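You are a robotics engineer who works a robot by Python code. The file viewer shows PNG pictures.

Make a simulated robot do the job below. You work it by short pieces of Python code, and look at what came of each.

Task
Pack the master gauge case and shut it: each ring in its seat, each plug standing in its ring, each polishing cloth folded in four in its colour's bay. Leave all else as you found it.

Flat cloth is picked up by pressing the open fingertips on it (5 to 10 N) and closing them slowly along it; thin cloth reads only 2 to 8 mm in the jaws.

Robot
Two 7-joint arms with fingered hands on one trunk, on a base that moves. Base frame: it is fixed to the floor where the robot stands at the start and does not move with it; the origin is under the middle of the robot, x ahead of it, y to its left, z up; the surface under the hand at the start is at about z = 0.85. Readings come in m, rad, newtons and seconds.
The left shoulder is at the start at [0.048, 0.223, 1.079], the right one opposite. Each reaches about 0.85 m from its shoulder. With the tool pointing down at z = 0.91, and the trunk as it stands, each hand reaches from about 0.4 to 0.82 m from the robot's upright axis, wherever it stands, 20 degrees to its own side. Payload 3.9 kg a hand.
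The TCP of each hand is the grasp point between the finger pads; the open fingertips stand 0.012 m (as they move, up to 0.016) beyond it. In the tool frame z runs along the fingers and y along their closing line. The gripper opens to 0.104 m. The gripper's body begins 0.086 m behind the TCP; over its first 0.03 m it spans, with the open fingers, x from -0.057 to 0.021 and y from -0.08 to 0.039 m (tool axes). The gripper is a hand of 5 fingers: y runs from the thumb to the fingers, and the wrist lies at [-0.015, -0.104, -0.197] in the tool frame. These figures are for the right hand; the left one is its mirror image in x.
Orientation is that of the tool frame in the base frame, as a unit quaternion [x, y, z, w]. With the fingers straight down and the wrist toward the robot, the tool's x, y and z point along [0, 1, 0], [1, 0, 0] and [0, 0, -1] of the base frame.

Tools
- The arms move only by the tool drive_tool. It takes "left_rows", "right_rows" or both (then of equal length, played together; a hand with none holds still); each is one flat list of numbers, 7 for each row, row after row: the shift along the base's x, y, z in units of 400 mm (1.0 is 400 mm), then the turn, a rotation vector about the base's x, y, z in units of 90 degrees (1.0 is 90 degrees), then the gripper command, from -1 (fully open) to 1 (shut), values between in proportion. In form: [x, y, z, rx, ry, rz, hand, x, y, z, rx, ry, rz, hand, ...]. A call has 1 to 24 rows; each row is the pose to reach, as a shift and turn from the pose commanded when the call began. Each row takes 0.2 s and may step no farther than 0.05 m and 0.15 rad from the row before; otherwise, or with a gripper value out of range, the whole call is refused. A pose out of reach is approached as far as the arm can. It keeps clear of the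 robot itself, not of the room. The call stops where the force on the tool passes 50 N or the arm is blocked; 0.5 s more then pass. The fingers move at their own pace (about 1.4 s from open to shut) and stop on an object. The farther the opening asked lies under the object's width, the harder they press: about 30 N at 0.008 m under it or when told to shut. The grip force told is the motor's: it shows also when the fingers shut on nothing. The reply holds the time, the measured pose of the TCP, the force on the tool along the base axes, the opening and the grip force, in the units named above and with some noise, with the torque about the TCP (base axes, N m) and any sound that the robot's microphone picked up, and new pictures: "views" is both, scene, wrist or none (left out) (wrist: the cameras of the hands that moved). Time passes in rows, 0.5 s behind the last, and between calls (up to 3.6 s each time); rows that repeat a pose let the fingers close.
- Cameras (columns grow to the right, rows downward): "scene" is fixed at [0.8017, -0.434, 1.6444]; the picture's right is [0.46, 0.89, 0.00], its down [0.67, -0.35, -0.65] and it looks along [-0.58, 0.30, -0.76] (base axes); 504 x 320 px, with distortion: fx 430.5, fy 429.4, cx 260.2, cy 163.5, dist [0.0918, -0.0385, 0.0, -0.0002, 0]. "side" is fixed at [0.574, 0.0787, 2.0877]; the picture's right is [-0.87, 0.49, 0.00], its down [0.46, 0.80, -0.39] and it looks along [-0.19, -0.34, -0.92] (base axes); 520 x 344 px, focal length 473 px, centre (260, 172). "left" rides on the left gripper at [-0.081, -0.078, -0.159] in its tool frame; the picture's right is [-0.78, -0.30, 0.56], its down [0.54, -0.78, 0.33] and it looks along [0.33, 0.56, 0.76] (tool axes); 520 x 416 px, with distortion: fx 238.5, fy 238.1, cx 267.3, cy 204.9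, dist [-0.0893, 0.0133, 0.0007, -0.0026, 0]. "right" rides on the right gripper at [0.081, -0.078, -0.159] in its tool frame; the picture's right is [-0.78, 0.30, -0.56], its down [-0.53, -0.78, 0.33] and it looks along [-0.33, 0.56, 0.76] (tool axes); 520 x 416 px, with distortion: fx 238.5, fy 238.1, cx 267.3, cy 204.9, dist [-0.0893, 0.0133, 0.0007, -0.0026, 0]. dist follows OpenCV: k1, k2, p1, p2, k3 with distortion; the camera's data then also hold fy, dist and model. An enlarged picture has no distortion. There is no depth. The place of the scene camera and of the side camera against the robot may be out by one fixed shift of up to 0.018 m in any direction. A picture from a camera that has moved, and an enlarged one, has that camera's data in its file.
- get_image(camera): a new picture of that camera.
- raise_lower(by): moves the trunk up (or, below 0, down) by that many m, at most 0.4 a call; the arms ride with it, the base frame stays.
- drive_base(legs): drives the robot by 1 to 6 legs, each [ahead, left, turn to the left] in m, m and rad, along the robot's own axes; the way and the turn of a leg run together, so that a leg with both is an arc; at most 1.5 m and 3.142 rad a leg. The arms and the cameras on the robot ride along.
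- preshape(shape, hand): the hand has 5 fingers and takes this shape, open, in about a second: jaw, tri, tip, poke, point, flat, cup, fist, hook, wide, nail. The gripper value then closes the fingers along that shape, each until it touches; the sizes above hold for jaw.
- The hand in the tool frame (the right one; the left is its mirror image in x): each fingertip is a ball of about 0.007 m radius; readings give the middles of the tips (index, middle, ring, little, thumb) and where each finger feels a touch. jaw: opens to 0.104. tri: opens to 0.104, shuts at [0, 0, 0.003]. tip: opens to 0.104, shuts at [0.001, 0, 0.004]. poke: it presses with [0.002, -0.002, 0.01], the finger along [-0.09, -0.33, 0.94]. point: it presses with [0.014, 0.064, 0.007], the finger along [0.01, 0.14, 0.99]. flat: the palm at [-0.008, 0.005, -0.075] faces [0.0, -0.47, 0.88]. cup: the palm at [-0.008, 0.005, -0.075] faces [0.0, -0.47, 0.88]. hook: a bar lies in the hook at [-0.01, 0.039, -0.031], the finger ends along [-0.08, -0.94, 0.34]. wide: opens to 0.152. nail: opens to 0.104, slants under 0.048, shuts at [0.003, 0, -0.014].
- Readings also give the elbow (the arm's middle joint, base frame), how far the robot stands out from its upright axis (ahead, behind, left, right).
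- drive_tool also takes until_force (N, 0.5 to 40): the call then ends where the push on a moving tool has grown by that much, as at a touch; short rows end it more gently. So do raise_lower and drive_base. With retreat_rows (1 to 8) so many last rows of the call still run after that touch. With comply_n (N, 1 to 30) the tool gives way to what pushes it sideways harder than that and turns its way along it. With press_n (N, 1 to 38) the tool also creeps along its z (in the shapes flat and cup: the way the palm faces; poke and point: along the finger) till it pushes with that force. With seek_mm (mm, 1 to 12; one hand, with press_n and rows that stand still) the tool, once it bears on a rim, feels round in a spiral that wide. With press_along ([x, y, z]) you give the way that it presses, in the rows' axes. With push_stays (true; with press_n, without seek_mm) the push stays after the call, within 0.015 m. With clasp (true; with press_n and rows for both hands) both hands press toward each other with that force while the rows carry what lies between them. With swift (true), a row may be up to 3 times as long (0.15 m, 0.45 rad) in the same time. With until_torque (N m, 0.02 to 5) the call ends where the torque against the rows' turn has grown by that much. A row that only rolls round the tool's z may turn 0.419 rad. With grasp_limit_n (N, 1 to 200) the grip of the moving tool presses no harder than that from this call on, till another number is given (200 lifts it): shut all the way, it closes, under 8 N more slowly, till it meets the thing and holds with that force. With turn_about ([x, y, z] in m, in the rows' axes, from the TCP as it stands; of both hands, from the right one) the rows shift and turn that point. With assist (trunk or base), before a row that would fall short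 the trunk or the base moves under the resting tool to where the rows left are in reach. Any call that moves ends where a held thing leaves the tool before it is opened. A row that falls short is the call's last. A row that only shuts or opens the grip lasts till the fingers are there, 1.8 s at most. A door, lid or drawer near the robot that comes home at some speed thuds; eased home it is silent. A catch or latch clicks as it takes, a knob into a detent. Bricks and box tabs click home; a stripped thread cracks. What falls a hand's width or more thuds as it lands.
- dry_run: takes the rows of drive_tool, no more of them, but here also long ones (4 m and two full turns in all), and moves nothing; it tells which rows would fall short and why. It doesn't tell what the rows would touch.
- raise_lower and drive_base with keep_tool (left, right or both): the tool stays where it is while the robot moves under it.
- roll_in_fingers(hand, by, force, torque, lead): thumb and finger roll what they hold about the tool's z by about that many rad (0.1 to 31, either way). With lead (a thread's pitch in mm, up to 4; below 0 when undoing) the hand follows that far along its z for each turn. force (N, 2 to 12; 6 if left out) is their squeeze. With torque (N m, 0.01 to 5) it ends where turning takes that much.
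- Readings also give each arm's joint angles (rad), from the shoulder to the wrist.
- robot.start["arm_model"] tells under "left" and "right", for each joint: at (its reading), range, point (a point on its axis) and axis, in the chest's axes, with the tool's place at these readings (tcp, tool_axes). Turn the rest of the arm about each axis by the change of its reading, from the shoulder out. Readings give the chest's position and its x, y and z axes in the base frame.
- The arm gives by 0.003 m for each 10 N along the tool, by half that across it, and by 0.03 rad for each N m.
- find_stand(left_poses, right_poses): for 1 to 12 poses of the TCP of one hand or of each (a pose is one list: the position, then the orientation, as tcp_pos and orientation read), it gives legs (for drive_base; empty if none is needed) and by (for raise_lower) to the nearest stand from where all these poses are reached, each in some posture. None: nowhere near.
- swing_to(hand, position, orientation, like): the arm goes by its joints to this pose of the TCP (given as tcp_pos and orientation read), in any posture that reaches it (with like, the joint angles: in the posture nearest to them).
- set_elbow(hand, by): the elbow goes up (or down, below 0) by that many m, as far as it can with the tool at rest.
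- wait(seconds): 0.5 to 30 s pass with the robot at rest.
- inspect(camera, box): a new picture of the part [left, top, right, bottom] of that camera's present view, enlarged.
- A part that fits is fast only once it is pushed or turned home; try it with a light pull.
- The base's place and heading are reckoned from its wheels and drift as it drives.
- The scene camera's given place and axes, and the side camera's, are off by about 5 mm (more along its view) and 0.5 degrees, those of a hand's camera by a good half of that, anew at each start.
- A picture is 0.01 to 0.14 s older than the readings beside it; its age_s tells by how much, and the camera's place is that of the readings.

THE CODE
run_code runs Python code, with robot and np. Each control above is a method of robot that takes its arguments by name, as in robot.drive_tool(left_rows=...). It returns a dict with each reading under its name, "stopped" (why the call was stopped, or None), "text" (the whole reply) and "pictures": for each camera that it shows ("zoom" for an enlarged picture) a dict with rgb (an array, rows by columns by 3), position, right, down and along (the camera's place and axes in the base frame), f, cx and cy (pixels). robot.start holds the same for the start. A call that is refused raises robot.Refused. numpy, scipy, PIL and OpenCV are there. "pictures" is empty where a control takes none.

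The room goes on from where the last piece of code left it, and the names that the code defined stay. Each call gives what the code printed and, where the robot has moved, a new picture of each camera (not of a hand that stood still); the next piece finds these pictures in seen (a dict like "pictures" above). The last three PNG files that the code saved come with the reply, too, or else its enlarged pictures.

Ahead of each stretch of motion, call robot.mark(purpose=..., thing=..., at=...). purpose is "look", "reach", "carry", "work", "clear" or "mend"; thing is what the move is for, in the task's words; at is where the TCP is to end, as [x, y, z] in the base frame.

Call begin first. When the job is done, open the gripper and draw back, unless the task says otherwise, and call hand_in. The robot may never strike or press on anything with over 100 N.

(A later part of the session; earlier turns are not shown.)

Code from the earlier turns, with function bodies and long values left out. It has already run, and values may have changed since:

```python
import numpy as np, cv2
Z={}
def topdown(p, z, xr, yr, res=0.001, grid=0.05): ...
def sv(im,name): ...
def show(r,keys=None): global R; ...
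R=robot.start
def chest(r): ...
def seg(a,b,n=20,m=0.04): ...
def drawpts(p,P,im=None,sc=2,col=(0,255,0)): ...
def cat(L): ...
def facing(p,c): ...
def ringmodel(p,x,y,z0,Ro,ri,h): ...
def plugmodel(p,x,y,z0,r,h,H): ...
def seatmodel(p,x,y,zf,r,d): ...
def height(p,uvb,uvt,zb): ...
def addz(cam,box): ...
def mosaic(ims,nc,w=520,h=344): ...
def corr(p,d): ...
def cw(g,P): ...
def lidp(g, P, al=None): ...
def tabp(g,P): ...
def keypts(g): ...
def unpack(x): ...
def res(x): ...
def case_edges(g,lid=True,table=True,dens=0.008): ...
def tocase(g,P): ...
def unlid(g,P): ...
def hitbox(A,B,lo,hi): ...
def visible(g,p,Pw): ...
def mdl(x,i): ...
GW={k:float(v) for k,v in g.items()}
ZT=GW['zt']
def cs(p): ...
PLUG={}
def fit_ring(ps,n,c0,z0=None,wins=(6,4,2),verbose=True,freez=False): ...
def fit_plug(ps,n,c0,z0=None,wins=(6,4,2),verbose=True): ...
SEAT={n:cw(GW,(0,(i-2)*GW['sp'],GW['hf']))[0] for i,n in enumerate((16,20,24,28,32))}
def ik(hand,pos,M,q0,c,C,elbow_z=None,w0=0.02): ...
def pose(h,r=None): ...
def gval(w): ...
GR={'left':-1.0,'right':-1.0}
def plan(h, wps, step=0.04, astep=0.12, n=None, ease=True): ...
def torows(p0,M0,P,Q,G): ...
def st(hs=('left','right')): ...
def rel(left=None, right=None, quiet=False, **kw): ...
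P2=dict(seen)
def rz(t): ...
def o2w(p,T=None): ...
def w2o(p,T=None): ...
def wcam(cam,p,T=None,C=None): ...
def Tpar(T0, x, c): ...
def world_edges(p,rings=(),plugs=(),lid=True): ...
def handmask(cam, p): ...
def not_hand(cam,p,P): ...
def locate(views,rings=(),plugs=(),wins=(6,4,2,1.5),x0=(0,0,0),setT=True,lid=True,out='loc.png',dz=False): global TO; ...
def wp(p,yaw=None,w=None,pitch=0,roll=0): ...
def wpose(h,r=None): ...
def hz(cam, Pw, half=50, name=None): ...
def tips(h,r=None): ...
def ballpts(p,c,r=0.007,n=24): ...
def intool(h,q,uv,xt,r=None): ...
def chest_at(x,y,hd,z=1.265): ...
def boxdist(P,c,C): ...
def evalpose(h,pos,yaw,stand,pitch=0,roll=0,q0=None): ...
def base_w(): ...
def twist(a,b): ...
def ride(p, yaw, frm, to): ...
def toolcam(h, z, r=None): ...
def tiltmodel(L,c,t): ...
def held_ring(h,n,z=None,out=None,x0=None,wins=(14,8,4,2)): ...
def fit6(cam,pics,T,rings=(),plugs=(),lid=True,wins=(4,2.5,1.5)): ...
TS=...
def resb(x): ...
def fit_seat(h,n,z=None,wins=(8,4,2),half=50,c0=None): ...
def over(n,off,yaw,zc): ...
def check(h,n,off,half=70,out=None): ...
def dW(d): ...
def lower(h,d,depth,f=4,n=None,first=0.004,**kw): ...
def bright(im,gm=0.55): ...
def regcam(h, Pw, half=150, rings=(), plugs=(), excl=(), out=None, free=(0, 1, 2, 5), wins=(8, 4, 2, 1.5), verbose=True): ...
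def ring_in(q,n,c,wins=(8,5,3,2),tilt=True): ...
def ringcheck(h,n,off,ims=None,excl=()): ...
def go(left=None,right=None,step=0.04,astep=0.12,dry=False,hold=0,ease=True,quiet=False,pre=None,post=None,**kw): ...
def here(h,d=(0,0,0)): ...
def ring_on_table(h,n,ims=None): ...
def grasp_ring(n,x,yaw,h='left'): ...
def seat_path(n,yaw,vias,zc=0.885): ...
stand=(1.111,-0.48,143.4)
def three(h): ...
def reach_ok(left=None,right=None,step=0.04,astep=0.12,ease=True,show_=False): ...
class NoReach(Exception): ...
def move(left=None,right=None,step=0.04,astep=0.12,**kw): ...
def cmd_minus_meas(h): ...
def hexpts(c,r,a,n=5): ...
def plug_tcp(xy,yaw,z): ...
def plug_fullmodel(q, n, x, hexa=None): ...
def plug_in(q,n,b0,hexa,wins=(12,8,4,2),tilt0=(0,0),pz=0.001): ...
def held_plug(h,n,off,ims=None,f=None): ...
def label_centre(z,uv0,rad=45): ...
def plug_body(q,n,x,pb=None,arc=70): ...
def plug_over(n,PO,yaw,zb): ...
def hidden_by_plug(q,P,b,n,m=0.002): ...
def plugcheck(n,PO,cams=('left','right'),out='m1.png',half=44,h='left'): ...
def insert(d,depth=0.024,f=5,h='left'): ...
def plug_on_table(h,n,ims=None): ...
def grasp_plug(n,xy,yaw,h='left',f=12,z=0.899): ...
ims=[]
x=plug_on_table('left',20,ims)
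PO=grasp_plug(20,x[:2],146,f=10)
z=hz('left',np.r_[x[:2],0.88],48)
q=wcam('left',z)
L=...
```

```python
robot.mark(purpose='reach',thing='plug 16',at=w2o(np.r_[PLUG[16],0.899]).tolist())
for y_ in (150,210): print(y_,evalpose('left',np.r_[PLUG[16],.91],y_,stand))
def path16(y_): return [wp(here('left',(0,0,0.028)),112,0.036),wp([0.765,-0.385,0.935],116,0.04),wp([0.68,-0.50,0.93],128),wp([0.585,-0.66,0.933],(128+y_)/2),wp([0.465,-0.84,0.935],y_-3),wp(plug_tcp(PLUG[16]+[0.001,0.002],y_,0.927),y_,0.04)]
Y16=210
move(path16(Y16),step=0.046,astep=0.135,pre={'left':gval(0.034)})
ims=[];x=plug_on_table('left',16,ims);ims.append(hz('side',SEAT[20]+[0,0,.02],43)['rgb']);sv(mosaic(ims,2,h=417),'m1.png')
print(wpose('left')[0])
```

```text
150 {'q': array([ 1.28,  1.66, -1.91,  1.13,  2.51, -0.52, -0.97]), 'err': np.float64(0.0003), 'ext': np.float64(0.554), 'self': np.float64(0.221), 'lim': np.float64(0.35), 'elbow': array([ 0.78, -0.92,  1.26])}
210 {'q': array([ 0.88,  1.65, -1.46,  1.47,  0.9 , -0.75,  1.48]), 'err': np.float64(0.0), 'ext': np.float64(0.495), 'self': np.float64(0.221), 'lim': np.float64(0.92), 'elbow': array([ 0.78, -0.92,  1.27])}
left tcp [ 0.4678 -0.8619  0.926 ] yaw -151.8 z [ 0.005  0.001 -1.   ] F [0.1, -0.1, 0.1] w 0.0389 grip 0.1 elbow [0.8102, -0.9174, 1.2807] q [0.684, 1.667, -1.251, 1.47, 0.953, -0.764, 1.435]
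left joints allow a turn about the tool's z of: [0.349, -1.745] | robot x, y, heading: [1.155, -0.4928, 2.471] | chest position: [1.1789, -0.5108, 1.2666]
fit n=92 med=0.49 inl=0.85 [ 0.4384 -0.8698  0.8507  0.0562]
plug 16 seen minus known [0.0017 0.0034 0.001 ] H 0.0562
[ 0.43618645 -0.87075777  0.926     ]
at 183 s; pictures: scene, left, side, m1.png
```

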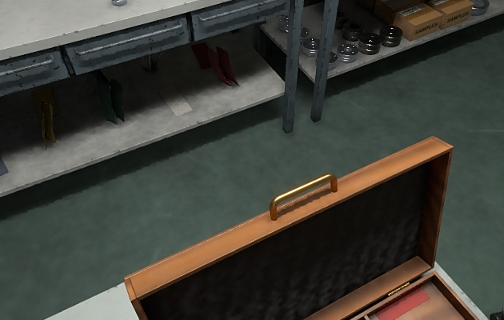

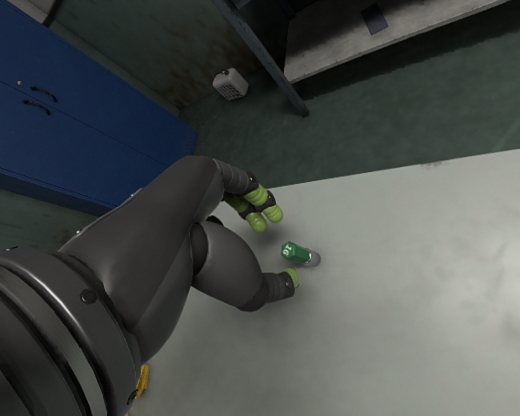

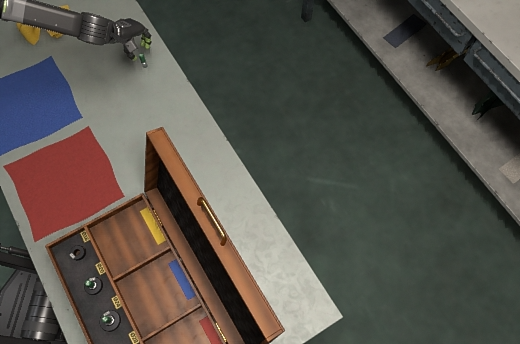

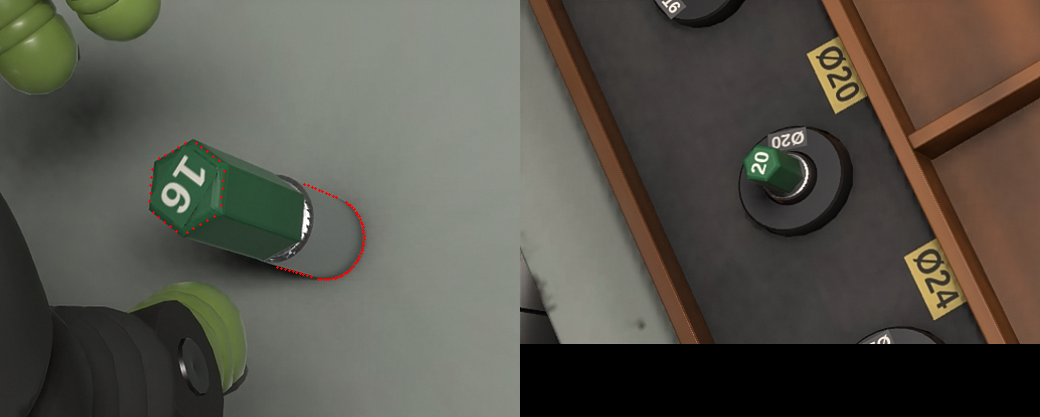

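```python
POFF=np.array([0.0,-0.0024,0])
PO=grasp_plug(16,x[:2],Y16,f=10)
z=hz('left',np.r_[x[:2],0.88],48);q=wcam('left',z);sv(drawpts(q,plug_body(q,16,np.r_[x[:3],0,0],0.0245)[0],im=bright(z['rgb'],0.7),sc=1,col=(255,0,0)),'m2.png')
if three('left') and R['left_gripper_width']>0.002 and abs(PO[0])<0.0035:
    robot.mark(purpose='carry',thing='plug 16',at=w2o(SEAT[16]+[0,0,0.045]).tolist())
    yaw=72;RB=np.array([0.0,0.001,0])
    L=[wp(here('left',(0.004,0.004,0.04)),208),wp([0.57,-0.68,0.944],165),wp([0.675,-0.52,0.944],122),wp([0.765,-0.44,0.943],88),wp(plug_over(16,PO,yaw,0.893)+RB,yaw),wp(plug_over(16,PO,yaw,0.8815)+RB,yaw)]
    move(L,step=0.044,astep=0.135)
    d=plugcheck(16,PO+[0,0,0.001],cams=('left',));cm=cmd_minus_meas('left');print(cm.round(4))
    sv(bright(hz('side',SEAT[16]+[0,0,.02],30)['rgb'],.7),'m3.png')
```

```text
left tcp [ 0.4671 -0.8625  0.899 ] yaw -151.8 z [ 0.001 -0.005 -1.   ] F [0.2, -0.5, -0.3] w 0.006 grip 10.5 elbow [0.7974, -0.9129, 1.2676] q [0.654, 1.618, -1.279, 1.429, 0.89, -0.726, 1.503]
left_mean force: [0.07, -0.11, -0.05] | left_touch: [[-0.0051, 0.0069, 0.004], [0.0051, 0.0073, 0.0028], -, -, [-0.0002, -0.0049, 0.0034]] | right_mean force: [0.32, 0.08, 0.17] | left joints allow a turn about the tool's z of: [0.349, -1.745] | robot x, y, heading: [1.155, -0.4928, 2.471] | chest position: [1.1789, -0.5107, 1.2666]
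[[-0.0092, 0.0088, 0.0041], [0.0098, 0.0099, 0.0043], [0.0236, -0.0065, -0.0599], [0.0351, -0.0077, -0.0657], [0.0004, -0.0101, 0.0035]] [ 0.4355 -0.8714  0.899 ]
plug in tool if unmoved [-0.0002 -0.0033  0.0483]
left tcp [ 0.8839 -0.4077  0.9312] yaw 70.4 z [ 0.01  -0.002 -1.   ] F [0.5, 0.1, -0.1] w 0.0061 grip 10.5 elbow [0.7331, -0.7875, 1.1446] q [0.819, 1.037, -1.314, 2.372, 0.998, -0.904, 0.059]
left_touch: [[-0.0048, 0.0052, 0.0039], [0.0051, 0.0069, 0.0041], -, -, [-0.0003, -0.0046, 0.0027]] | left joints allow a turn about the tool's z of: [4.363, -0.524] | robot x, y, heading: [1.155, -0.4928, 2.471] | chest position: [1.1798, -0.5084, 1.2657]
fit n=63 med=0.29 inl=0.89 [4.000e-04 4.400e-03 8.819e-01]
ring shifts [array([0.0004, 0.0015])] plug - ring [0.0004 0.0044] base over ring top 0.0053 by readings 0.0053
[-0.0012 -0.0022 -0.0011]
at 192 s; pictures: scene, left, side, m2.png, m1.png, m3.png
```

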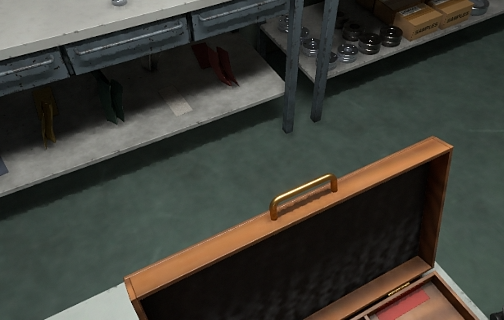

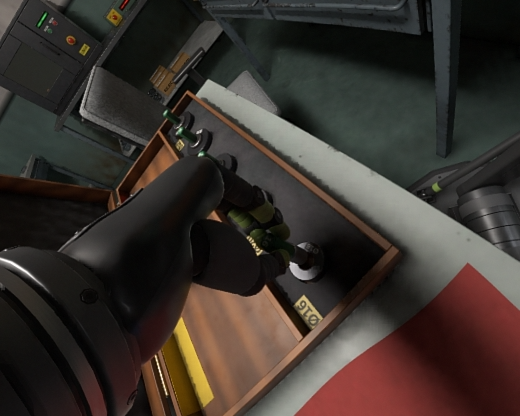

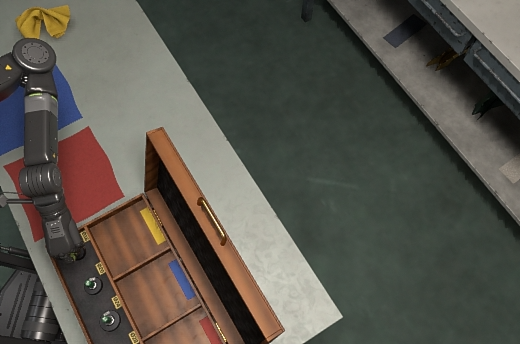

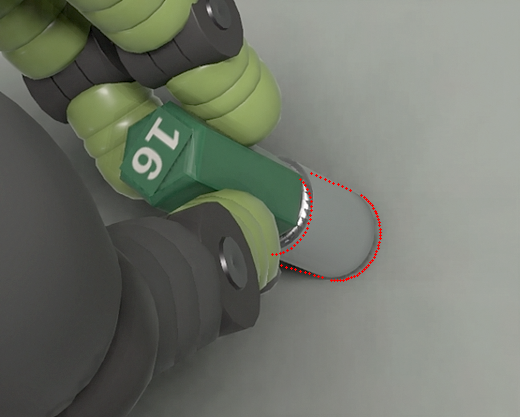

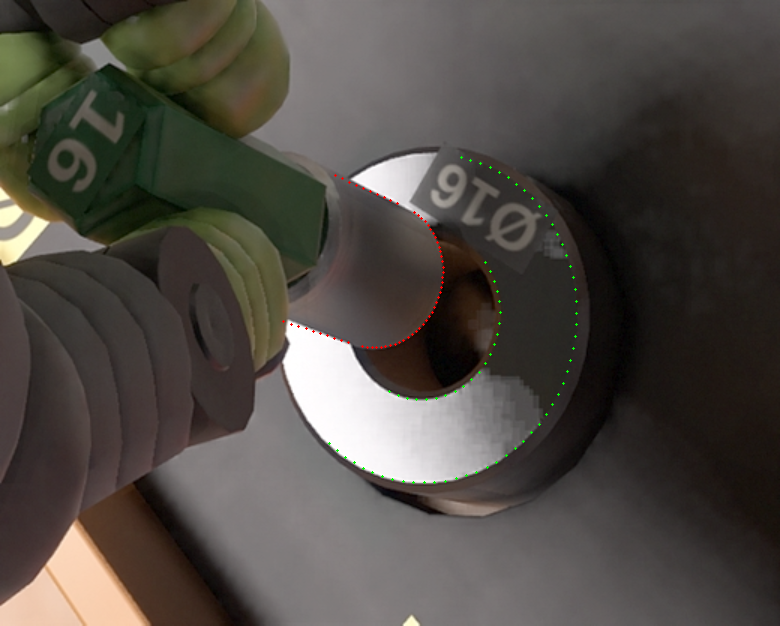

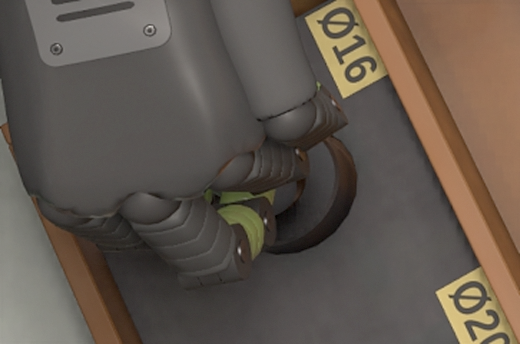

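```python
insert([0.0,-0.0034],depth=0.0238)
sv(bright(hz('left',SEAT[16]+[0,0,0.02],46)['rgb'],.7),'m1.png')
```

```text
left tcp [ 0.884  -0.4129  0.9066] yaw 69.9 z [ 0.008 -0.001 -1.   ] F [0.2, 0.1, 0.2] w 0.0063 grip 10.5 elbow [0.737, -0.7923, 1.1374] q [0.766, 1.038, -1.342, 2.332, 0.953, -0.848, 0.019]
left_touch: [[-0.0049, 0.0055, 0.0036], [0.0051, 0.0072, 0.0044], -, -, [-0.001, -0.0047, 0.0031]] | left joints allow a turn about the tool's z of: [4.363, -1.92] | robot x, y, heading: [1.155, -0.4928, 2.471] | chest position: [1.1798, -0.5084, 1.2657]
base over seat floor -0.0003 [0.01, -0.03, -0.01]
at 194 s; pictures: scene, left, side, m1.png
```

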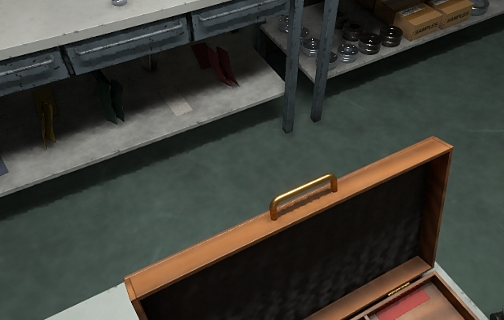

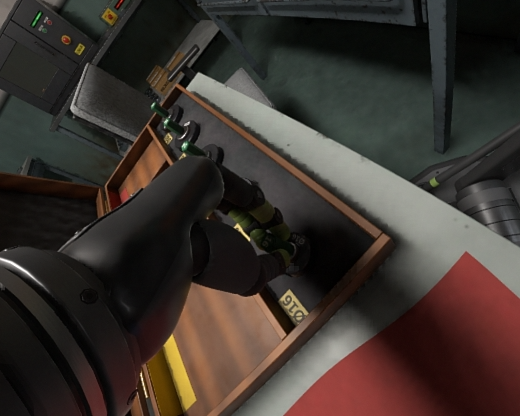

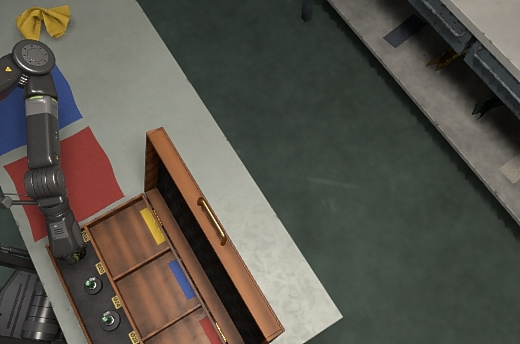

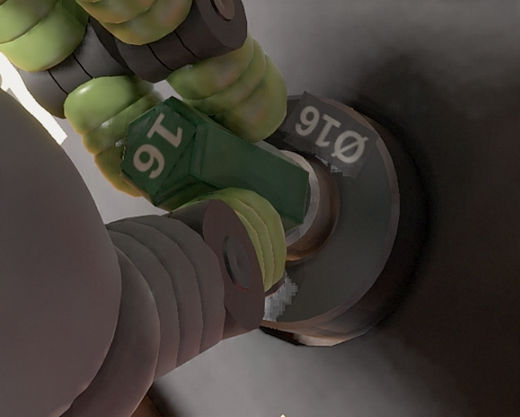

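```python
def cloth_mask(im,col):
    h=cv2.cvtColor(np.asarray(im).astype(np.uint8),cv2.COLOR_RGB2HSV).astype(int);H,S_,V=h[...,0],h[...,1],h[...,2]
    if col=='red': m=((H<5)|(H>172))&(S_>110)&(V>25)
    if col=='blue': m=(H>105)&(H<122)&(S_>110)&(V>25)
    if col=='yellow': m=(H>16)&(H<30)&(S_>150)&(V>30)
    return cv2.morphologyEx(m.astype(np.uint8),cv2.MORPH_OPEN,np.ones((3,3),np.uint8))
def corners(p,col,xr,yr,z=None,res=0.0005):
    z=ZT+0.001 if z is None else z
    im=topdown(p,z,xr,yr,res,0);m=cloth_mask(im,col);n,lab,stt,_=cv2.connectedComponentsWithStats(m);k=1+np.argmax(stt[1:,4]);r,c=np.nonzero(lab==k)
    P=np.c_[xr[1]-r*res,yr[1]-c*res]
    return {nm:P[np.argmax(P@d)].round(4) for nm,d in(('near+',(1,1)),('near-',(1,-1)),('far+',(-1,1)),('far-',(-1,-1)))}
RC=corners(wcam('side',Z['s2']),'red',(0.6,1.0),(-0.8,-0.47));print('red',RC)
print('blue',corners(wcam('left',P2['left'],TS[2]),'blue',(0.6,1.0),(-1.1,-0.75)),corners(wcam('right',P2['right'],TS[2]),'blue',(0.6,1.0),(-1.1,-0.75)))
print('table front edge',cw(GW,tabp(GW,[(GW['tf'],-0.3,0),(GW['tf'],-0.85,0)])))
BAY={c:cw(GW,(-0.1305,v,0.0089))[0] for c,v in(('yellow',-0.1685),('blue',0),('red',0.1685))};print(BAY)
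sR=(1.25,-0.63,181.5)
for h,p,yaw in (('left',(0.905,-0.74,0.86),160),('right',(0.905,-0.53,0.86),203),('left',(0.82,-0.74,0.99),160),('left',(0.72,-0.74,0.87),160),('right',(0.72,-0.53,0.87),203),('right',BAY['red']+[0,0,.02],150),('right',BAY['red']+[0,0,.14],150)):
    print(h,evalpose(h,p,yaw,sR))
```

```text
red {'near+': array([ 0.929 , -0.5035]), 'near-': array([ 0.932, -0.76 ]), 'far+': array([ 0.669, -0.503]), 'far-': array([ 0.672 , -0.7595])}
blue {'near+': array([ 0.9355, -0.8015]), 'near-': array([ 0.939, -1.053]), 'far+': array([ 0.68  , -0.7995]), 'far-': array([ 0.6825, -1.0525])} {'near+': array([ 0.933, -0.801]), 'near-': array([ 0.9345, -1.0505]), 'far+': array([ 0.6785, -0.7995]), 'far-': array([ 0.6825, -1.052 ])}
table front edge [[ 0.95335979 -0.5078349   0.84971892]
 [ 0.96729054 -1.05765845  0.84971892]]
{'yellow': array([ 0.70369464, -0.38270498,  0.85861892]), 'blue': array([ 0.699315  , -0.21426191,  0.85861892]), 'red': array([ 0.69493537, -0.04581884,  0.85861892])}
left {'q': array([ 0.75,  0.79, -1.43,  2.17,  0.27, -1.18,  1.12]), 'err': np.float64(0.0), 'ext': np.float64(0.33), 'self': np.float64(0.174), 'lim': np.float64(0.34), 'elbow': array([ 1.08, -1.08,  1.09])}
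right {'q': array([ 0.73,  0.83, -1.43,  2.19,  0.26, -1.16,  1.12]), 'err': np.float64(0.0), 'ext': np.float64(0.324), 'self': np.float64(0.174), 'lim': np.float64(0.32), 'elbow': array([ 1.07, -0.18,  1.09])}
left {'q': array([ 1.11,  0.75, -1.3 ,  2.1 ,  0.74, -1.3 ,  0.95]), 'err': np.float64(0.0), 'ext': np.float64(0.348), 'self': np.float64(0.176), 'lim': np.float64(0.41), 'elbow': array([ 1.02, -1.07,  1.16])}
left {'q': array([ 1.01,  0.56, -1.38,  1.54,  0.67, -0.93,  0.76]), 'err': np.float64(0.0), 'ext': np.float64(0.48), 'self': np.float64(0.156), 'lim': np.float64(0.97), 'elbow': array([ 1.  , -1.02,  1.11])}
right {'q': array([ 1.  ,  0.62, -1.37,  1.58,  0.69, -0.91,  0.74]), 'err': np.float64(0.0), 'ext': np.float64(0.473), 'self': np.float64(0.158), 'lim': np.float64(0.94), 'elbow': array([ 0.99, -0.24,  1.12])}
right {'q': array([ 0.93,  1.04, -1.13,  0.94,  1.03, -0.71,  0.61]), 'err': np.float64(0.0001), 'ext': np.float64(0.58), 'self': np.float64(0.193), 'lim': np.float64(0.91), 'elbow': array([ 1.08, -0.14,  1.16])}
right {'q': array([ 1.09,  1.17, -1.08,  1.14,  1.05, -0.98,  0.59]), 'err': np.float64(0.0), 'ext': np.float64(0.552), 'self': np.float64(0.202), 'lim': np.float64(1.03), 'elbow': array([ 1.09, -0.12,  1.21])}
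at 194 s; pictures: none, as the robot has not moved
```

```python
robot.mark(purpose='clear',thing='plug 16',at=w2o(here('left',(0,0,0.04))).tolist())
b0=base_w();bR=np.array([1.25,-0.63,np.radians(181.5)])
pl_,yl=ride([0.895,-0.745,0.955],160,b0,bR);pr_,yr=ride([0.895,-0.52,0.955],203,b0,bR);print(pl_,yl,pr_,yr,twist(b0,bR))
L=[wp(here('left',(0,0,0.03)),72,0.036),wp(pl_,yl,0.036)]
Rr=[wp([0.98,-0.05,1.0],162,0.05),wp(pr_,yr,0.036)]
move(L,Rr,pre={'left':gval(0.034)})
robot.mark(purpose='reach',thing='red polishing cloth',at=w2o([0.895,-0.52,0.955]).tolist())
r=show(robot.drive_base(legs=[twist(b0,bR)]));st();print(base_w())
```

```text
[ 0.76082829 -0.35134752  0.955     ] 121.91692620393619 [ 0.89960905 -0.17424613  0.955     ] 164.91692620393619 [-0.1809417463439672, 0.10327385877494434, 0.6646750270212891]
left tcp [ 0.8078 -0.3525  0.955 ] yaw 120.3 z [ 0.001 -0.002 -1.   ] F [0.3, 0.1, -0.9] w 0.0362 grip 0.0 elbow [0.7374, -0.7263, 1.1002] q [0.771, 0.801, -1.143, 2.328, 0.52, -1.412, 0.96]
right tcp [ 0.9518 -0.1806  0.9559] yaw 163.0 z [ 0.  0. -1.] F [-0.1, -0.2, -0.6] w 0.0362 grip 0.0 elbow [1.2956, -0.0145, 1.1234] q [0.848, 0.871, -1.243, 2.358, 0.532, -1.356, 1.025]
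left joints allow a turn about the tool's z of: [4.189, -0.698] | right joints allow a turn about the tool's z of: [0.698, -4.189] | robot x, y, heading: [1.155, -0.4928, 2.471] | chest position: [1.1781, -0.5089, 1.2672]
left tcp [ 0.9364 -0.7489  0.9555] yaw 158.0 z [ 0.002 -0.003 -1.   ] F [-0.5, 0.4, 1.0] w 0.0362 grip 0.1 elbow [1.1093, -1.0897, 1.0996] q [0.77, 0.801, -1.145, 2.33, 0.518, -1.412, 0.962]
right tcp [ 0.9432 -0.5246  0.956 ] yaw -159.1 z [ 0.002  0.003 -1.   ] F [-0.1, 0.2, -0.4] w 0.0362 grip 0.1 elbow [1.1172, -0.1822, 1.1187] q [0.85, 0.871, -1.243, 2.358, 0.532, -1.356, 1.025]
robot x, y, heading: [1.2943, -0.6448, 3.135] | chest position: [1.3227, -0.6442, 1.2661]
[ 1.25529355 -0.62724551  3.16709757]
at 200 s; pictures: scene, right, left, side
```

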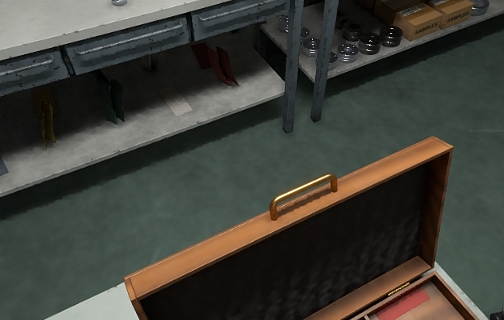

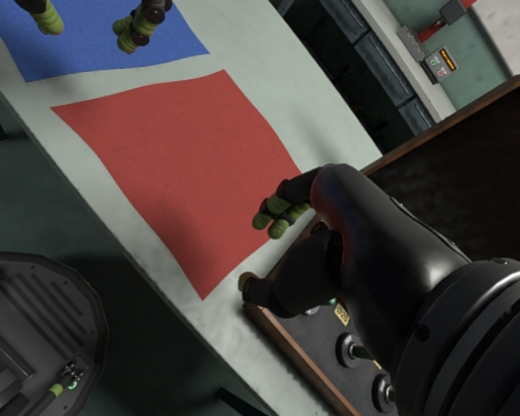

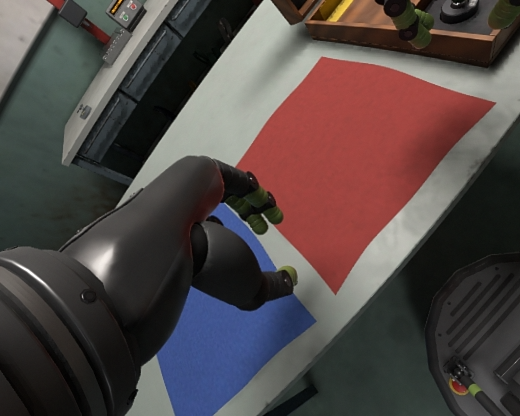

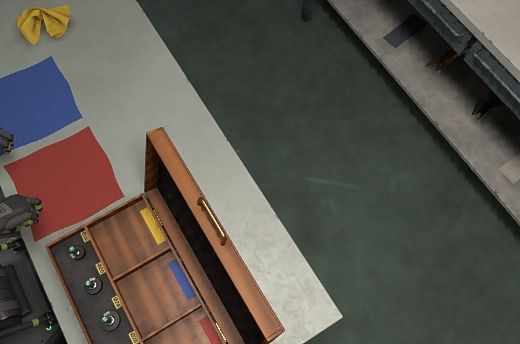

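```python
P7=dict(seen)
locate([('left',P7['left']),('right',P7['right'])],wins=(12,8,4,2,1.5))
for h in('left','right'): print(h,corners(wcam(h,P7[h]),'red',(0.6,1.0),(-0.8,-0.47)))
print(RC)
```

```text
fit n=426 med=0.26 inl=0.92 [-0.0055  0.0002  0.0096]
TO [-0.0703 -0.0369  0.0417] robot in world [ 1.2498 -0.6271] 3.1767
left {'near+': array([ 0.9275, -0.5035]), 'near-': array([ 0.9315, -0.7605]), 'far+': array([ 0.6695, -0.5045]), 'far-': array([ 0.672 , -0.7375])}
right {'near+': array([ 0.9295, -0.5035]), 'near-': array([ 0.9325, -0.759 ]), 'far+': array([ 0.6745, -0.5345]), 'far-': array([ 0.676 , -0.7575])}
{'near+': array([ 0.929 , -0.5035]), 'near-': array([ 0.932, -0.76 ]), 'far+': array([ 0.669, -0.503]), 'far-': array([ 0.672 , -0.7595])}
at 200 s; pictures: loc.png
```

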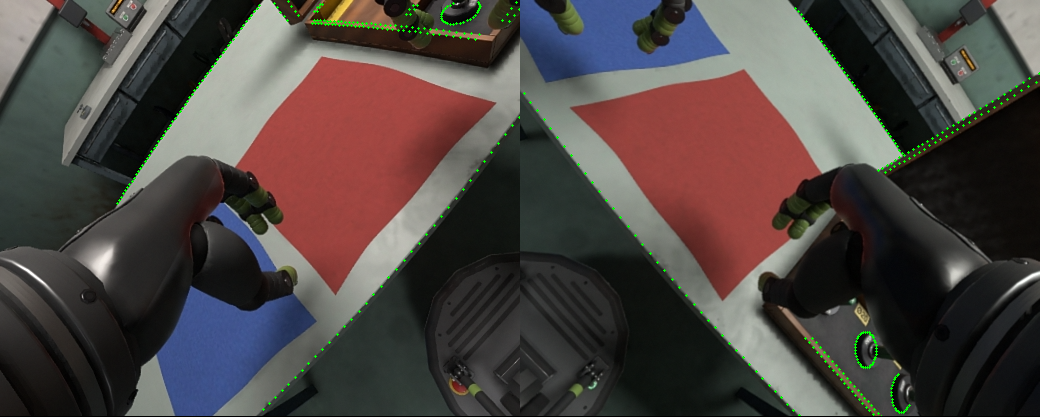

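```python
def hd(a): return np.array([np.cos(np.radians(a)),np.sin(np.radians(a))])
YL,YR=160,203
tl=np.r_[np.array([0.922,-0.744])+0.0262*hd(YL),0.8635];tr=np.r_[np.array([0.919,-0.5195])+0.0262*hd(YR),0.8635]
robot.mark(purpose='reach',thing='red polishing cloth',at=w2o(tr).tolist())
move([wp(tl+[0,0,0.03],YL,0.036,pitch=-0.7),wp(tl,YL,0.036,pitch=-0.7)],[wp(tr+[0,0,0.03],YR,0.036,pitch=-0.7),wp(tr,YR,0.036,pitch=-0.7)],step=0.025)
print(tips('left')[[0,1,4]].round(4),tips('right')[[0,1,4]].round(4))
def pinch(hs,w0,f=7,n=8,limit=30,shift=None,pre=3):
    rows={}
    for h in hs:
        s=np.zeros(3) if shift is None else dW(np.r_[shift[h][:2],0])
        rows[h]=[(0,0,0,gval(w0))]*pre+[tuple(s*(k+1)/n)+(gval(w0*(1-(k+1)/n)),) for k in range(n)]+[tuple(s)+(1.0,)]
    r=rel(**rows,press_n=f,grasp_limit_n=limit)
    for h in hs: print(h,R[h+'_fingertips'],wpose(h)[0].round(4))
    return r
robot.mark(purpose='work',thing='red polishing cloth',at=w2o(tr).tolist())
pinch(('left','right'),0.036)
sv(np.hstack([bright(hz(h,wpose(h)[0],70)['rgb'],.75) for h in('left','right')]),'m1.png')
```

```text
left tcp [ 0.9395 -0.7383  0.8643] yaw 157.6 z [ 0.01  -0.008 -1.   ] F [0.3, -0.5, 0.5] w 0.0362 grip 0.1 elbow [1.1309, -1.0747, 1.0643] q [0.611, 0.747, -1.236, 2.15, 0.302, -1.227, 0.958]
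right tcp [ 0.947  -0.5317  0.866 ] yaw -159.6 z [ 0.003  0.    -1.   ] F [0.1, 0.2, 0.1] w 0.0362 grip 0.1 elbow [1.1383, -0.195, 1.0801] q [0.67, 0.815, -1.325, 2.183, 0.29, -1.189, 1.045]
left joints allow a turn about the tool's z of: [4.014, -1.047] | right joints allow a turn about the tool's z of: [1.047, -4.189] | robot x, y, heading: [1.2944, -0.6449, 3.135] | chest position: [1.3255, -0.6471, 1.2667]
[[ 0.8786 -0.7183  0.8594]
 [ 0.8727 -0.7347  0.8598]
 [ 0.9229 -0.7439  0.8622]] [[ 0.8781 -0.5454  0.8625]
 [ 0.8717 -0.5299  0.8619]
 [ 0.9219 -0.5186  0.8634]]
STOPPED: stopped in row 8 (right hand): the held thing left the tool; the commanded pose is now the measured one
left tcp [ 0.9392 -0.7376  0.8619] yaw 157.6 z [ 0.008 -0.004 -1.   ] F [-0.4, 0.3, -0.2] w 0.0127 grip 10.8 elbow [1.1313, -1.0762, 1.0648] q [0.604, 0.747, -1.234, 2.145, 0.295, -1.218, 0.956]
right tcp [ 0.9459 -0.5335  0.8619] yaw -159.6 z [ 0.003 -0.002 -1.   ] F [1.2, 1.5, 4.5] w 0.0107 grip 0.0 elbow [1.1397, -0.1967, 1.0856] q [0.667, 0.81, -1.323, 2.171, 0.29, -1.178, 1.042]
left_mean force: [0.09, -0.14, 6.34] | right_mean force: [-0.67, -0.03, 5.25] | left joints allow a turn about the tool's z of: [4.014, -1.047] | right joints allow a turn about the tool's z of: [1.047, -4.189] | robot x, y, heading: [1.2943, -0.6449, 3.135] | chest position: [1.3254, -0.6465, 1.2665] | stopped in row 8 (right hand): the held thing left the tool; the commanded pose is now the measured one
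left [[-0.0086, 0.0086, 0.0022], [0.0086, 0.0077, 0.0009], [0.0249, -0.007, -0.0599], [0.0356, -0.0079, -0.0664], [-0.001, -0.001, -0.0017]] [ 0.8989 -0.7346  0.8619]
right [[0.0086, 0.0111, 0.0025], [-0.0092, 0.0118, 0.0028], [-0.0244, -0.006, -0.0552], [-0.0361, -0.0077, -0.0619], [0.0004, -0.0115, 0.0026]] [ 0.897  -0.5304  0.8619]
at 205 s; pictures: scene, right, left, side, m1.png
```

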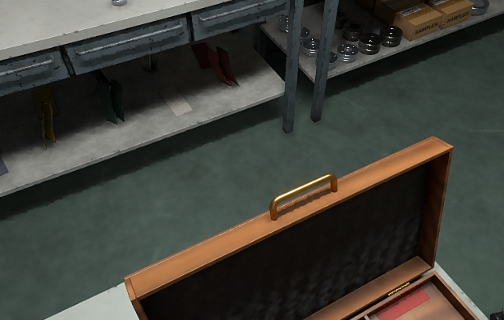

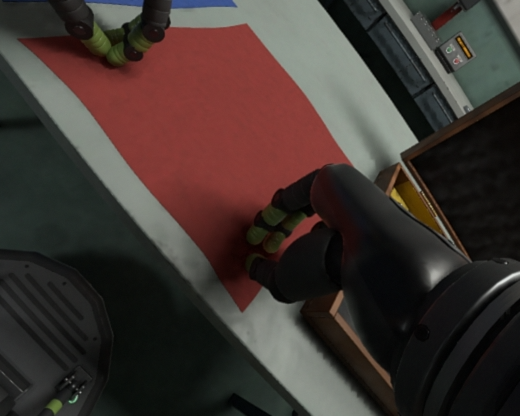

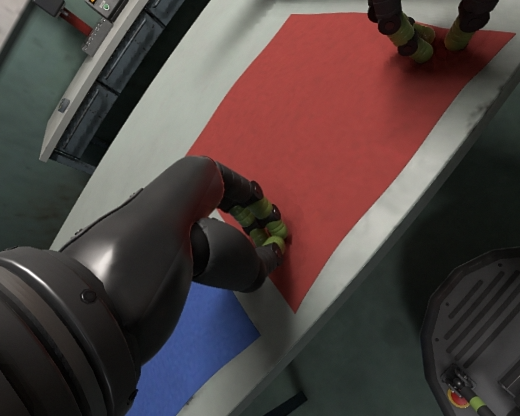

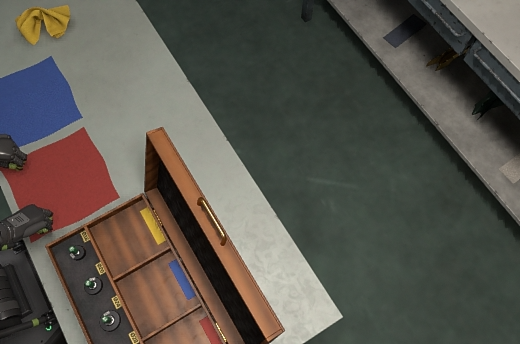

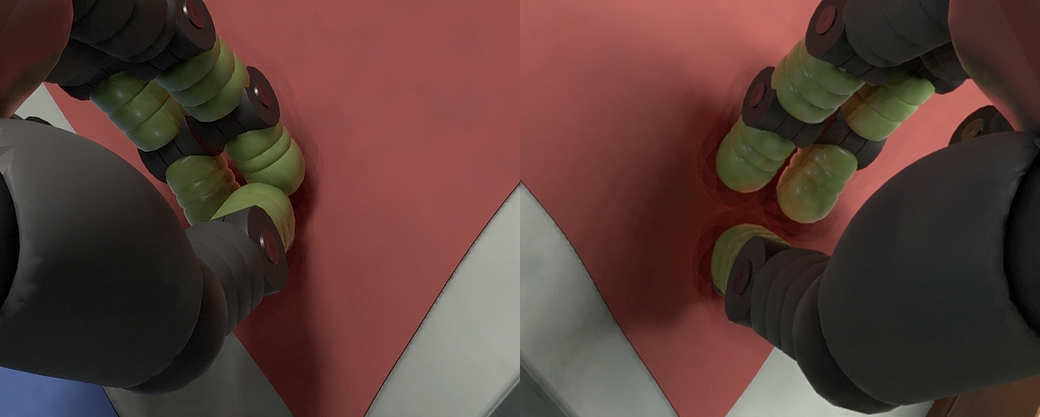

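```python
robot.mark(purpose='mend',thing='red polishing cloth',at=w2o(here('right',(0,0,0.03))).tolist())
GR['left']=gval(0.012);GR['right']=gval(0.012)
go([wp(here('left',(0.003,0,0.012)),YL,0.012),wp(here('left',(0.01,-0.003,0.04)),YL,0.03,pitch=1)],[wp(here('right',(0.003,0,0.012)),YR,0.012),wp(here('right',(0.01,0,0.04)),YR,0.03,pitch=1)],step=0.02,quiet=True)
show(robot.preshape(shape='tip',hand='left'));show(robot.preshape(shape='tip',hand='right'));GR['left']=GR['right']=-1.0
st();print(R['left_fingertips'],R['right_fingertips'])
PP={h:robot.get_image(camera=h)['pictures'][h] for h in('left','right','side')}
for h in PP: print(h,corners(wcam(h,PP[h]),'red',(0.6,1.0),(-0.8,-0.47)))
```

```text
left tcp [ 0.9469 -0.7428  0.9009] yaw 157.6 z [-0.014  0.007 -1.   ] F [-0.2, -0.4, -0.8] w 0.093 grip 0.2 elbow [1.1324, -1.0871, 1.0713] q [0.627, 0.785, -1.194, 2.267, 0.33, -1.297, 0.967]
right tcp [ 0.9562 -0.5349  0.8987] yaw -159.6 z [-0.012 -0.004 -1.   ] F [0.4, -0.4, -0.1] w 0.0988 grip 0.0 elbow [1.1354, -0.1928, 1.0869] q [0.695, 0.831, -1.288, 2.288, 0.323, -1.281, 1.049]
robot x, y, heading: [1.2943, -0.6449, 3.135] | chest position: [1.3249, -0.6466, 1.2665]
[[-0.0003, 0.0577, 0.0021], [0.0088, -0.0036, -0.0468], [0.025, -0.0068, -0.0542], [0.0364, -0.0088, -0.0619], [-0.0002, -0.059, 0.0021]] [[0.0009, 0.0583, 0.0026], [-0.0086, -0.0048, -0.0421], [-0.0252, -0.0073, -0.0545], [-0.0361, -0.0077, -0.0619], [0.0001, -0.0585, 0.0025]]
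left {'near+': array([ 0.9375, -0.5085]), 'near-': array([ 0.945, -0.761]), 'far+': array([ 0.682 , -0.5075]), 'far-': array([ 0.7175, -0.8   ])}
right {'near+': array([ 0.937 , -0.5095]), 'near-': array([ 0.945, -0.762]), 'far+': array([ 0.685, -0.537]), 'far-': array([ 0.6865, -0.764 ])}
side {'near+': array([ 0.935, -0.511]), 'near-': array([ 0.942 , -0.7605]), 'far+': array([ 0.6835, -0.5085]), 'far-': array([ 0.688, -0.763])}
at 209 s; pictures: scene, right, left, side
```

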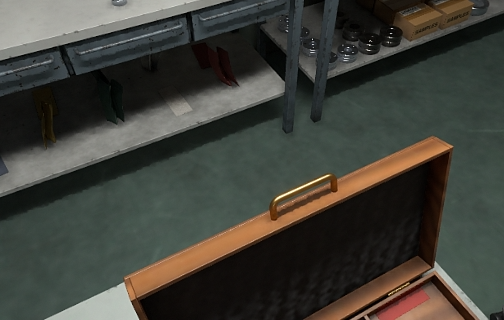

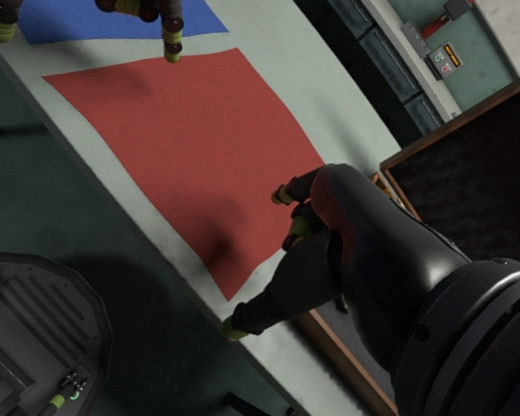

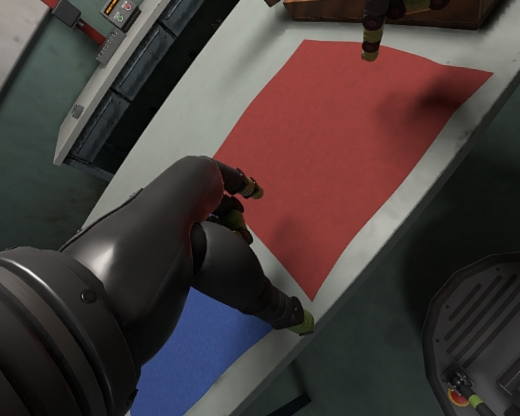

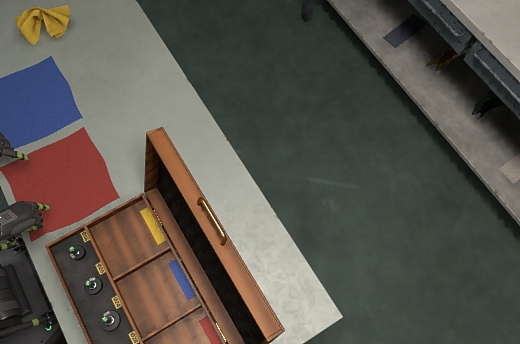

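```python
W0=0.042;PT=1.0
tl=np.r_[np.array([0.934,-0.744])+0.0285*hd(YL),0.863];tr=np.r_[np.array([0.927,-0.526])+0.0285*hd(YR),0.863]
robot.mark(purpose='reach',thing='red polishing cloth',at=w2o(tr).tolist())
GR['left']=GR['right']=gval(W0)
go([wp(tl+[0,0,0.012],YL,W0,pitch=PT),wp(tl,YL,W0,pitch=PT)],[wp(tr+[0,0,0.012],YR,W0,pitch=PT),wp(tr,YR,W0,pitch=PT)],step=0.009,quiet=True)
print(tips('left')[[0,4]].round(4),tips('right')[[0,4]].round(4),R['left_gripper_width'])
rel([(0,0,0)]*4,[(0,0,0)]*4,press_n=8)
def share(h):
    p,M=pose(h);tq=np.array(R[h+'_torque'])@M;F=np.array(R[h+'_contact_force'])@M
    print(h,'F tool',F.round(1),'torque tool',tq.round(3),'tips z',tips(h)[[0,4],2].round(4),R[h+'_fingertips'][0],R[h+'_fingertips'][4],R.get(h+'_touch'))
share('left');share('right')
```

```text
[[ 0.8834 -0.7232  0.8607]
 [ 0.9354 -0.7418  0.8603]] [[ 0.8785 -0.5446  0.8611]
 [ 0.926  -0.5241  0.861 ]] 0.0398
left tcp [ 0.9491 -0.7359  0.8613] yaw 157.4 z [-0.013  0.006 -1.   ] F [0.1, -1.1, 7.5] w 0.0426 grip 0.1 elbow [1.1427, -1.0768, 1.0586] q [0.562, 0.752, -1.227, 2.178, 0.243, -1.22, 0.97]
right tcp [ 0.9506 -0.5386  0.8619] yaw -159.1 z [-0.011 -0.002 -1.   ] F [-0.2, 0.8, 7.1] w 0.0434 grip 0.0 elbow [1.1434, -0.2009, 1.0737] q [0.641, 0.798, -1.312, 2.183, 0.253, -1.19, 1.037]
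left_mean force: [0.64, -0.33, 7.04] | right_mean force: [0.08, 0.34, 6.97] | left joints allow a turn about the tool's z of: [4.189, -1.047] | right joints allow a turn about the tool's z of: [1.047, -4.189] | robot x, y, heading: [1.2944, -0.6449, 3.135] | chest position: [1.3259, -0.6458, 1.266]
left F tool [ 1.  -0.4 -7.5] torque tool [ 0.239 -0.024  0.01 ] tips z [0.8577 0.8581] [-0.0001, 0.0278, 0.004] [0.0004, -0.0284, 0.0028] None
right F tool [-0.8 -0.  -7.1] torque tool [ 0.174 -0.008 -0.04 ] tips z [0.8584 0.8592] [0.0004, 0.0281, 0.0038] [-0.0009, -0.0293, 0.0024] None
at 212 s; pictures: scene, right, left, side
```

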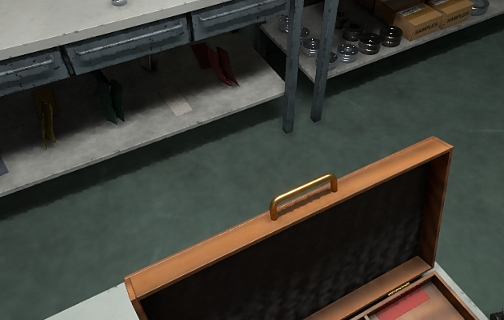

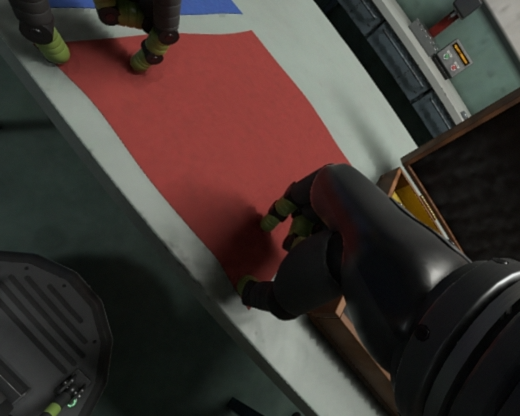

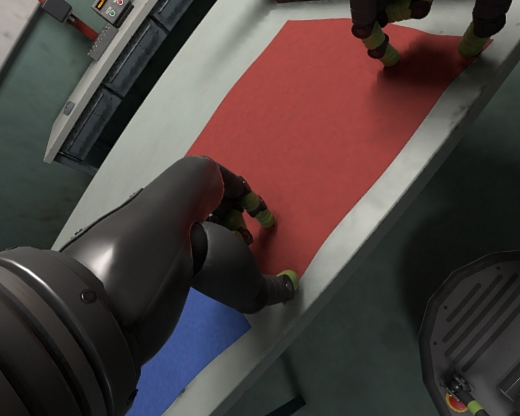

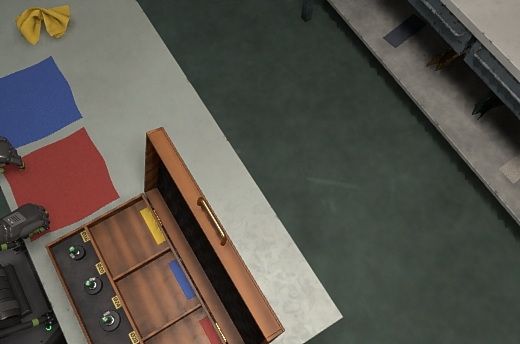

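```python
def pitchvec(h,deg):
    # positive: fingers side goes up
    p,M=pose(h);ax=np.cross(M[:,1],[0,0,1.]);return ax/np.linalg.norm(ax)*np.radians(deg)
rel([(0,0,0,None,pitchvec('left',-1.3))]*4,[(0,0,0,None,pitchvec('right',-1.0))]*4,press_n=8,quiet=True)
share('left');share('right');st()
```

```text
left F tool [ 0.3  0.5 -7.2] torque tool [ 0.213 -0.034  0.03 ] tips z [0.8571 0.8587] [-0.0001, 0.0278, 0.004] [0.0004, -0.0284, 0.0028] None
right F tool [-0.3  0.3 -7.9] torque tool [ 0.232 -0.018 -0.01 ] tips z [0.8587 0.8603] [0.0004, 0.0281, 0.0038] [-0.0009, -0.0293, 0.0024] [[0.0029, 0.0314, 0.0112], None, None, None, None]
left tcp [ 0.9489 -0.7357  0.8613] yaw 157.4 z [ 0.007 -0.003 -1.   ] F [-0.6, -0.1, 7.2] w 0.042 grip 0.0 elbow [1.1402, -1.0729, 1.0573] q [0.572, 0.745, -1.225, 2.171, 0.267, -1.234, 0.96]
right tcp [ 0.9509 -0.5379  0.8626] yaw -159.0 z [ 0.002  0.003 -1.   ] F [-0.4, 0.2, 7.9] w 0.0423 grip 0.1 elbow [1.1374, -0.2011, 1.0753] q [0.648, 0.794, -1.311, 2.176, 0.278, -1.197, 1.028]
left_mean force: [0.04, -0.85, 7.56] | right_mean force: [-0.46, 0.32, 7.55] | right_touch: [[0.0029, 0.0314, 0.0112], -, -, -, -] | left joints allow a turn about the tool's z of: [4.189, -1.047] | right joints allow a turn about the tool's z of: [1.047, -4.189] | robot x, y, heading: [1.2943, -0.6449, 3.135] | chest position: [1.3257, -0.646, 1.2661]
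at 213 s; pictures: scene, side
```

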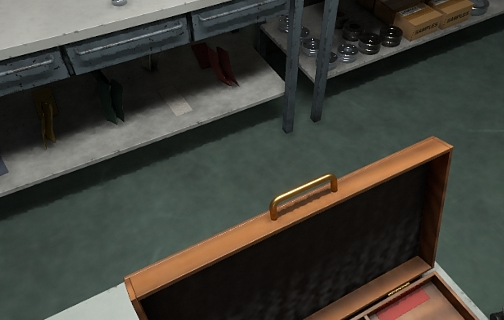

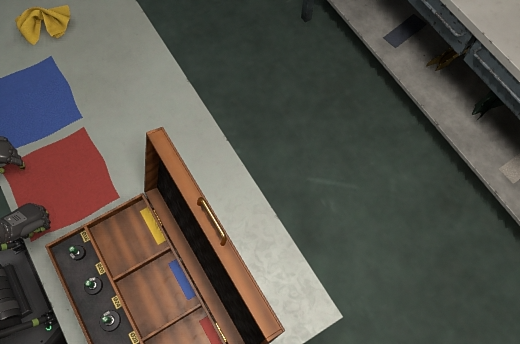

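```python
rel([(0,0,0,None,pitchvec('left',2.7))]*4,[(0,0,0,None,pitchvec('right',2.0))]*4,press_n=8,quiet=True)
share('left');share('right');st()
```

```text
left F tool [-0.4 -0.7 -7.9] torque tool [0.227 0.024 0.021] tips z [0.861  0.8598] [-0.0001, 0.0278, 0.004] [0.0004, -0.0284, 0.0028] None
right F tool [-0.4 -0.1 -7.6] torque tool [ 0.223 -0.021 -0.021] tips z [0.86 0.86] [0.0004, 0.0281, 0.0038] [-0.0009, -0.0293, 0.0024] None
left tcp [ 0.9498 -0.7357  0.8638] yaw 157.3 z [-0.039  0.015 -0.999] F [1.1, 0.0, 7.9] w 0.0421 grip 0.1 elbow [1.1456, -1.0798, 1.0546] q [0.546, 0.759, -1.225, 2.187, 0.204, -1.204, 0.979]
right tcp [ 0.9498 -0.5394  0.8631] yaw -159.0 z [-0.025 -0.007 -1.   ] F [0.1, 0.5, 7.6] w 0.0423 grip 0.1 elbow [1.1417, -0.1976, 1.0734] q [0.632, 0.805, -1.311, 2.187, 0.239, -1.176, 1.04]
left_mean force: [0.3, -0.41, 10.4] | right_mean force: [-0.57, 1.07, 9.23] | left joints allow a turn about the tool's z of: [4.363, -1.571] | right joints allow a turn about the tool's z of: [1.047, -4.189] | robot x, y, heading: [1.2944, -0.6449, 3.135] | chest position: [1.3262, -0.6458, 1.266]
at 214 s; pictures: scene, side
```

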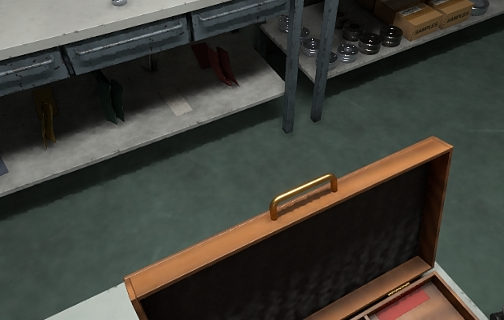

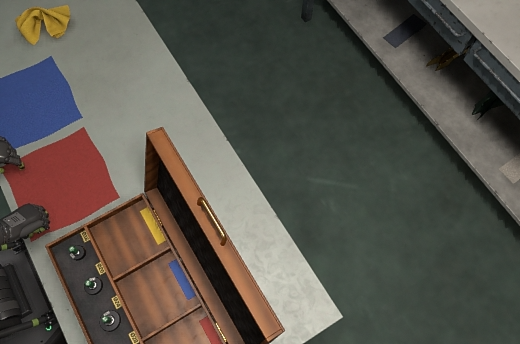

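```python
rel([(0,0,-0.001,None,pitchvec('left',-3.6))]*5,[(0,0,-0.0005,None,pitchvec('right',-2.7))]*5,press_n=8,quiet=True)
share('left');share('right');st()
```

```text
left F tool [ 1.7 -0.6 -8.3] torque tool [-0.134 -0.01  -0.06 ] tips z [0.8582 0.8597] [0.0, 0.0276, 0.0041] [0.0004, -0.0284, 0.0028] [[-0.0036, 0.0294, 0.0122], None, None, None, None]
right F tool [-1.1  0.6 -7.4] torque tool [-0.2    0.02   0.031] tips z [0.8584 0.8597] [0.0004, 0.0281, 0.0038] [0.0011, -0.0303, 0.0027] [[0.0033, 0.0308, 0.0113], None, None, None, None]
left tcp [ 0.9487 -0.7369  0.8624] yaw 157.4 z [ 0.004 -0.002 -1.   ] F [-0.1, -1.8, 8.3] w 0.0414 grip 0.1 elbow [1.1385, -1.0747, 1.0557] q [0.571, 0.742, -1.22, 2.168, 0.271, -1.236, 0.956]
right tcp [ 0.9484 -0.5381  0.8623] yaw -159.2 z [ 0.003  0.005 -1.   ] F [-1.0, 0.8, 7.4] w 0.0405 grip 0.0 elbow [1.1363, -0.2021, 1.0756] q [0.648, 0.791, -1.307, 2.175, 0.279, -1.204, 1.028]
left_mean force: [0.34, -0.72, 7.57] | left_touch: [[-0.0036, 0.0294, 0.0122], -, -, -, -] | right_mean force: [-0.37, 0.58, 7.35] | right_touch: [[0.0033, 0.0308, 0.0113], -, -, -, -] | left joints allow a turn about the tool's z of: [4.189, -1.047] | right joints allow a turn about the tool's z of: [1.047, -4.189] | robot x, y, heading: [1.2943, -0.6449, 3.135] | chest position: [1.3263, -0.646, 1.2661]
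at 216 s; pictures: scene, side
```

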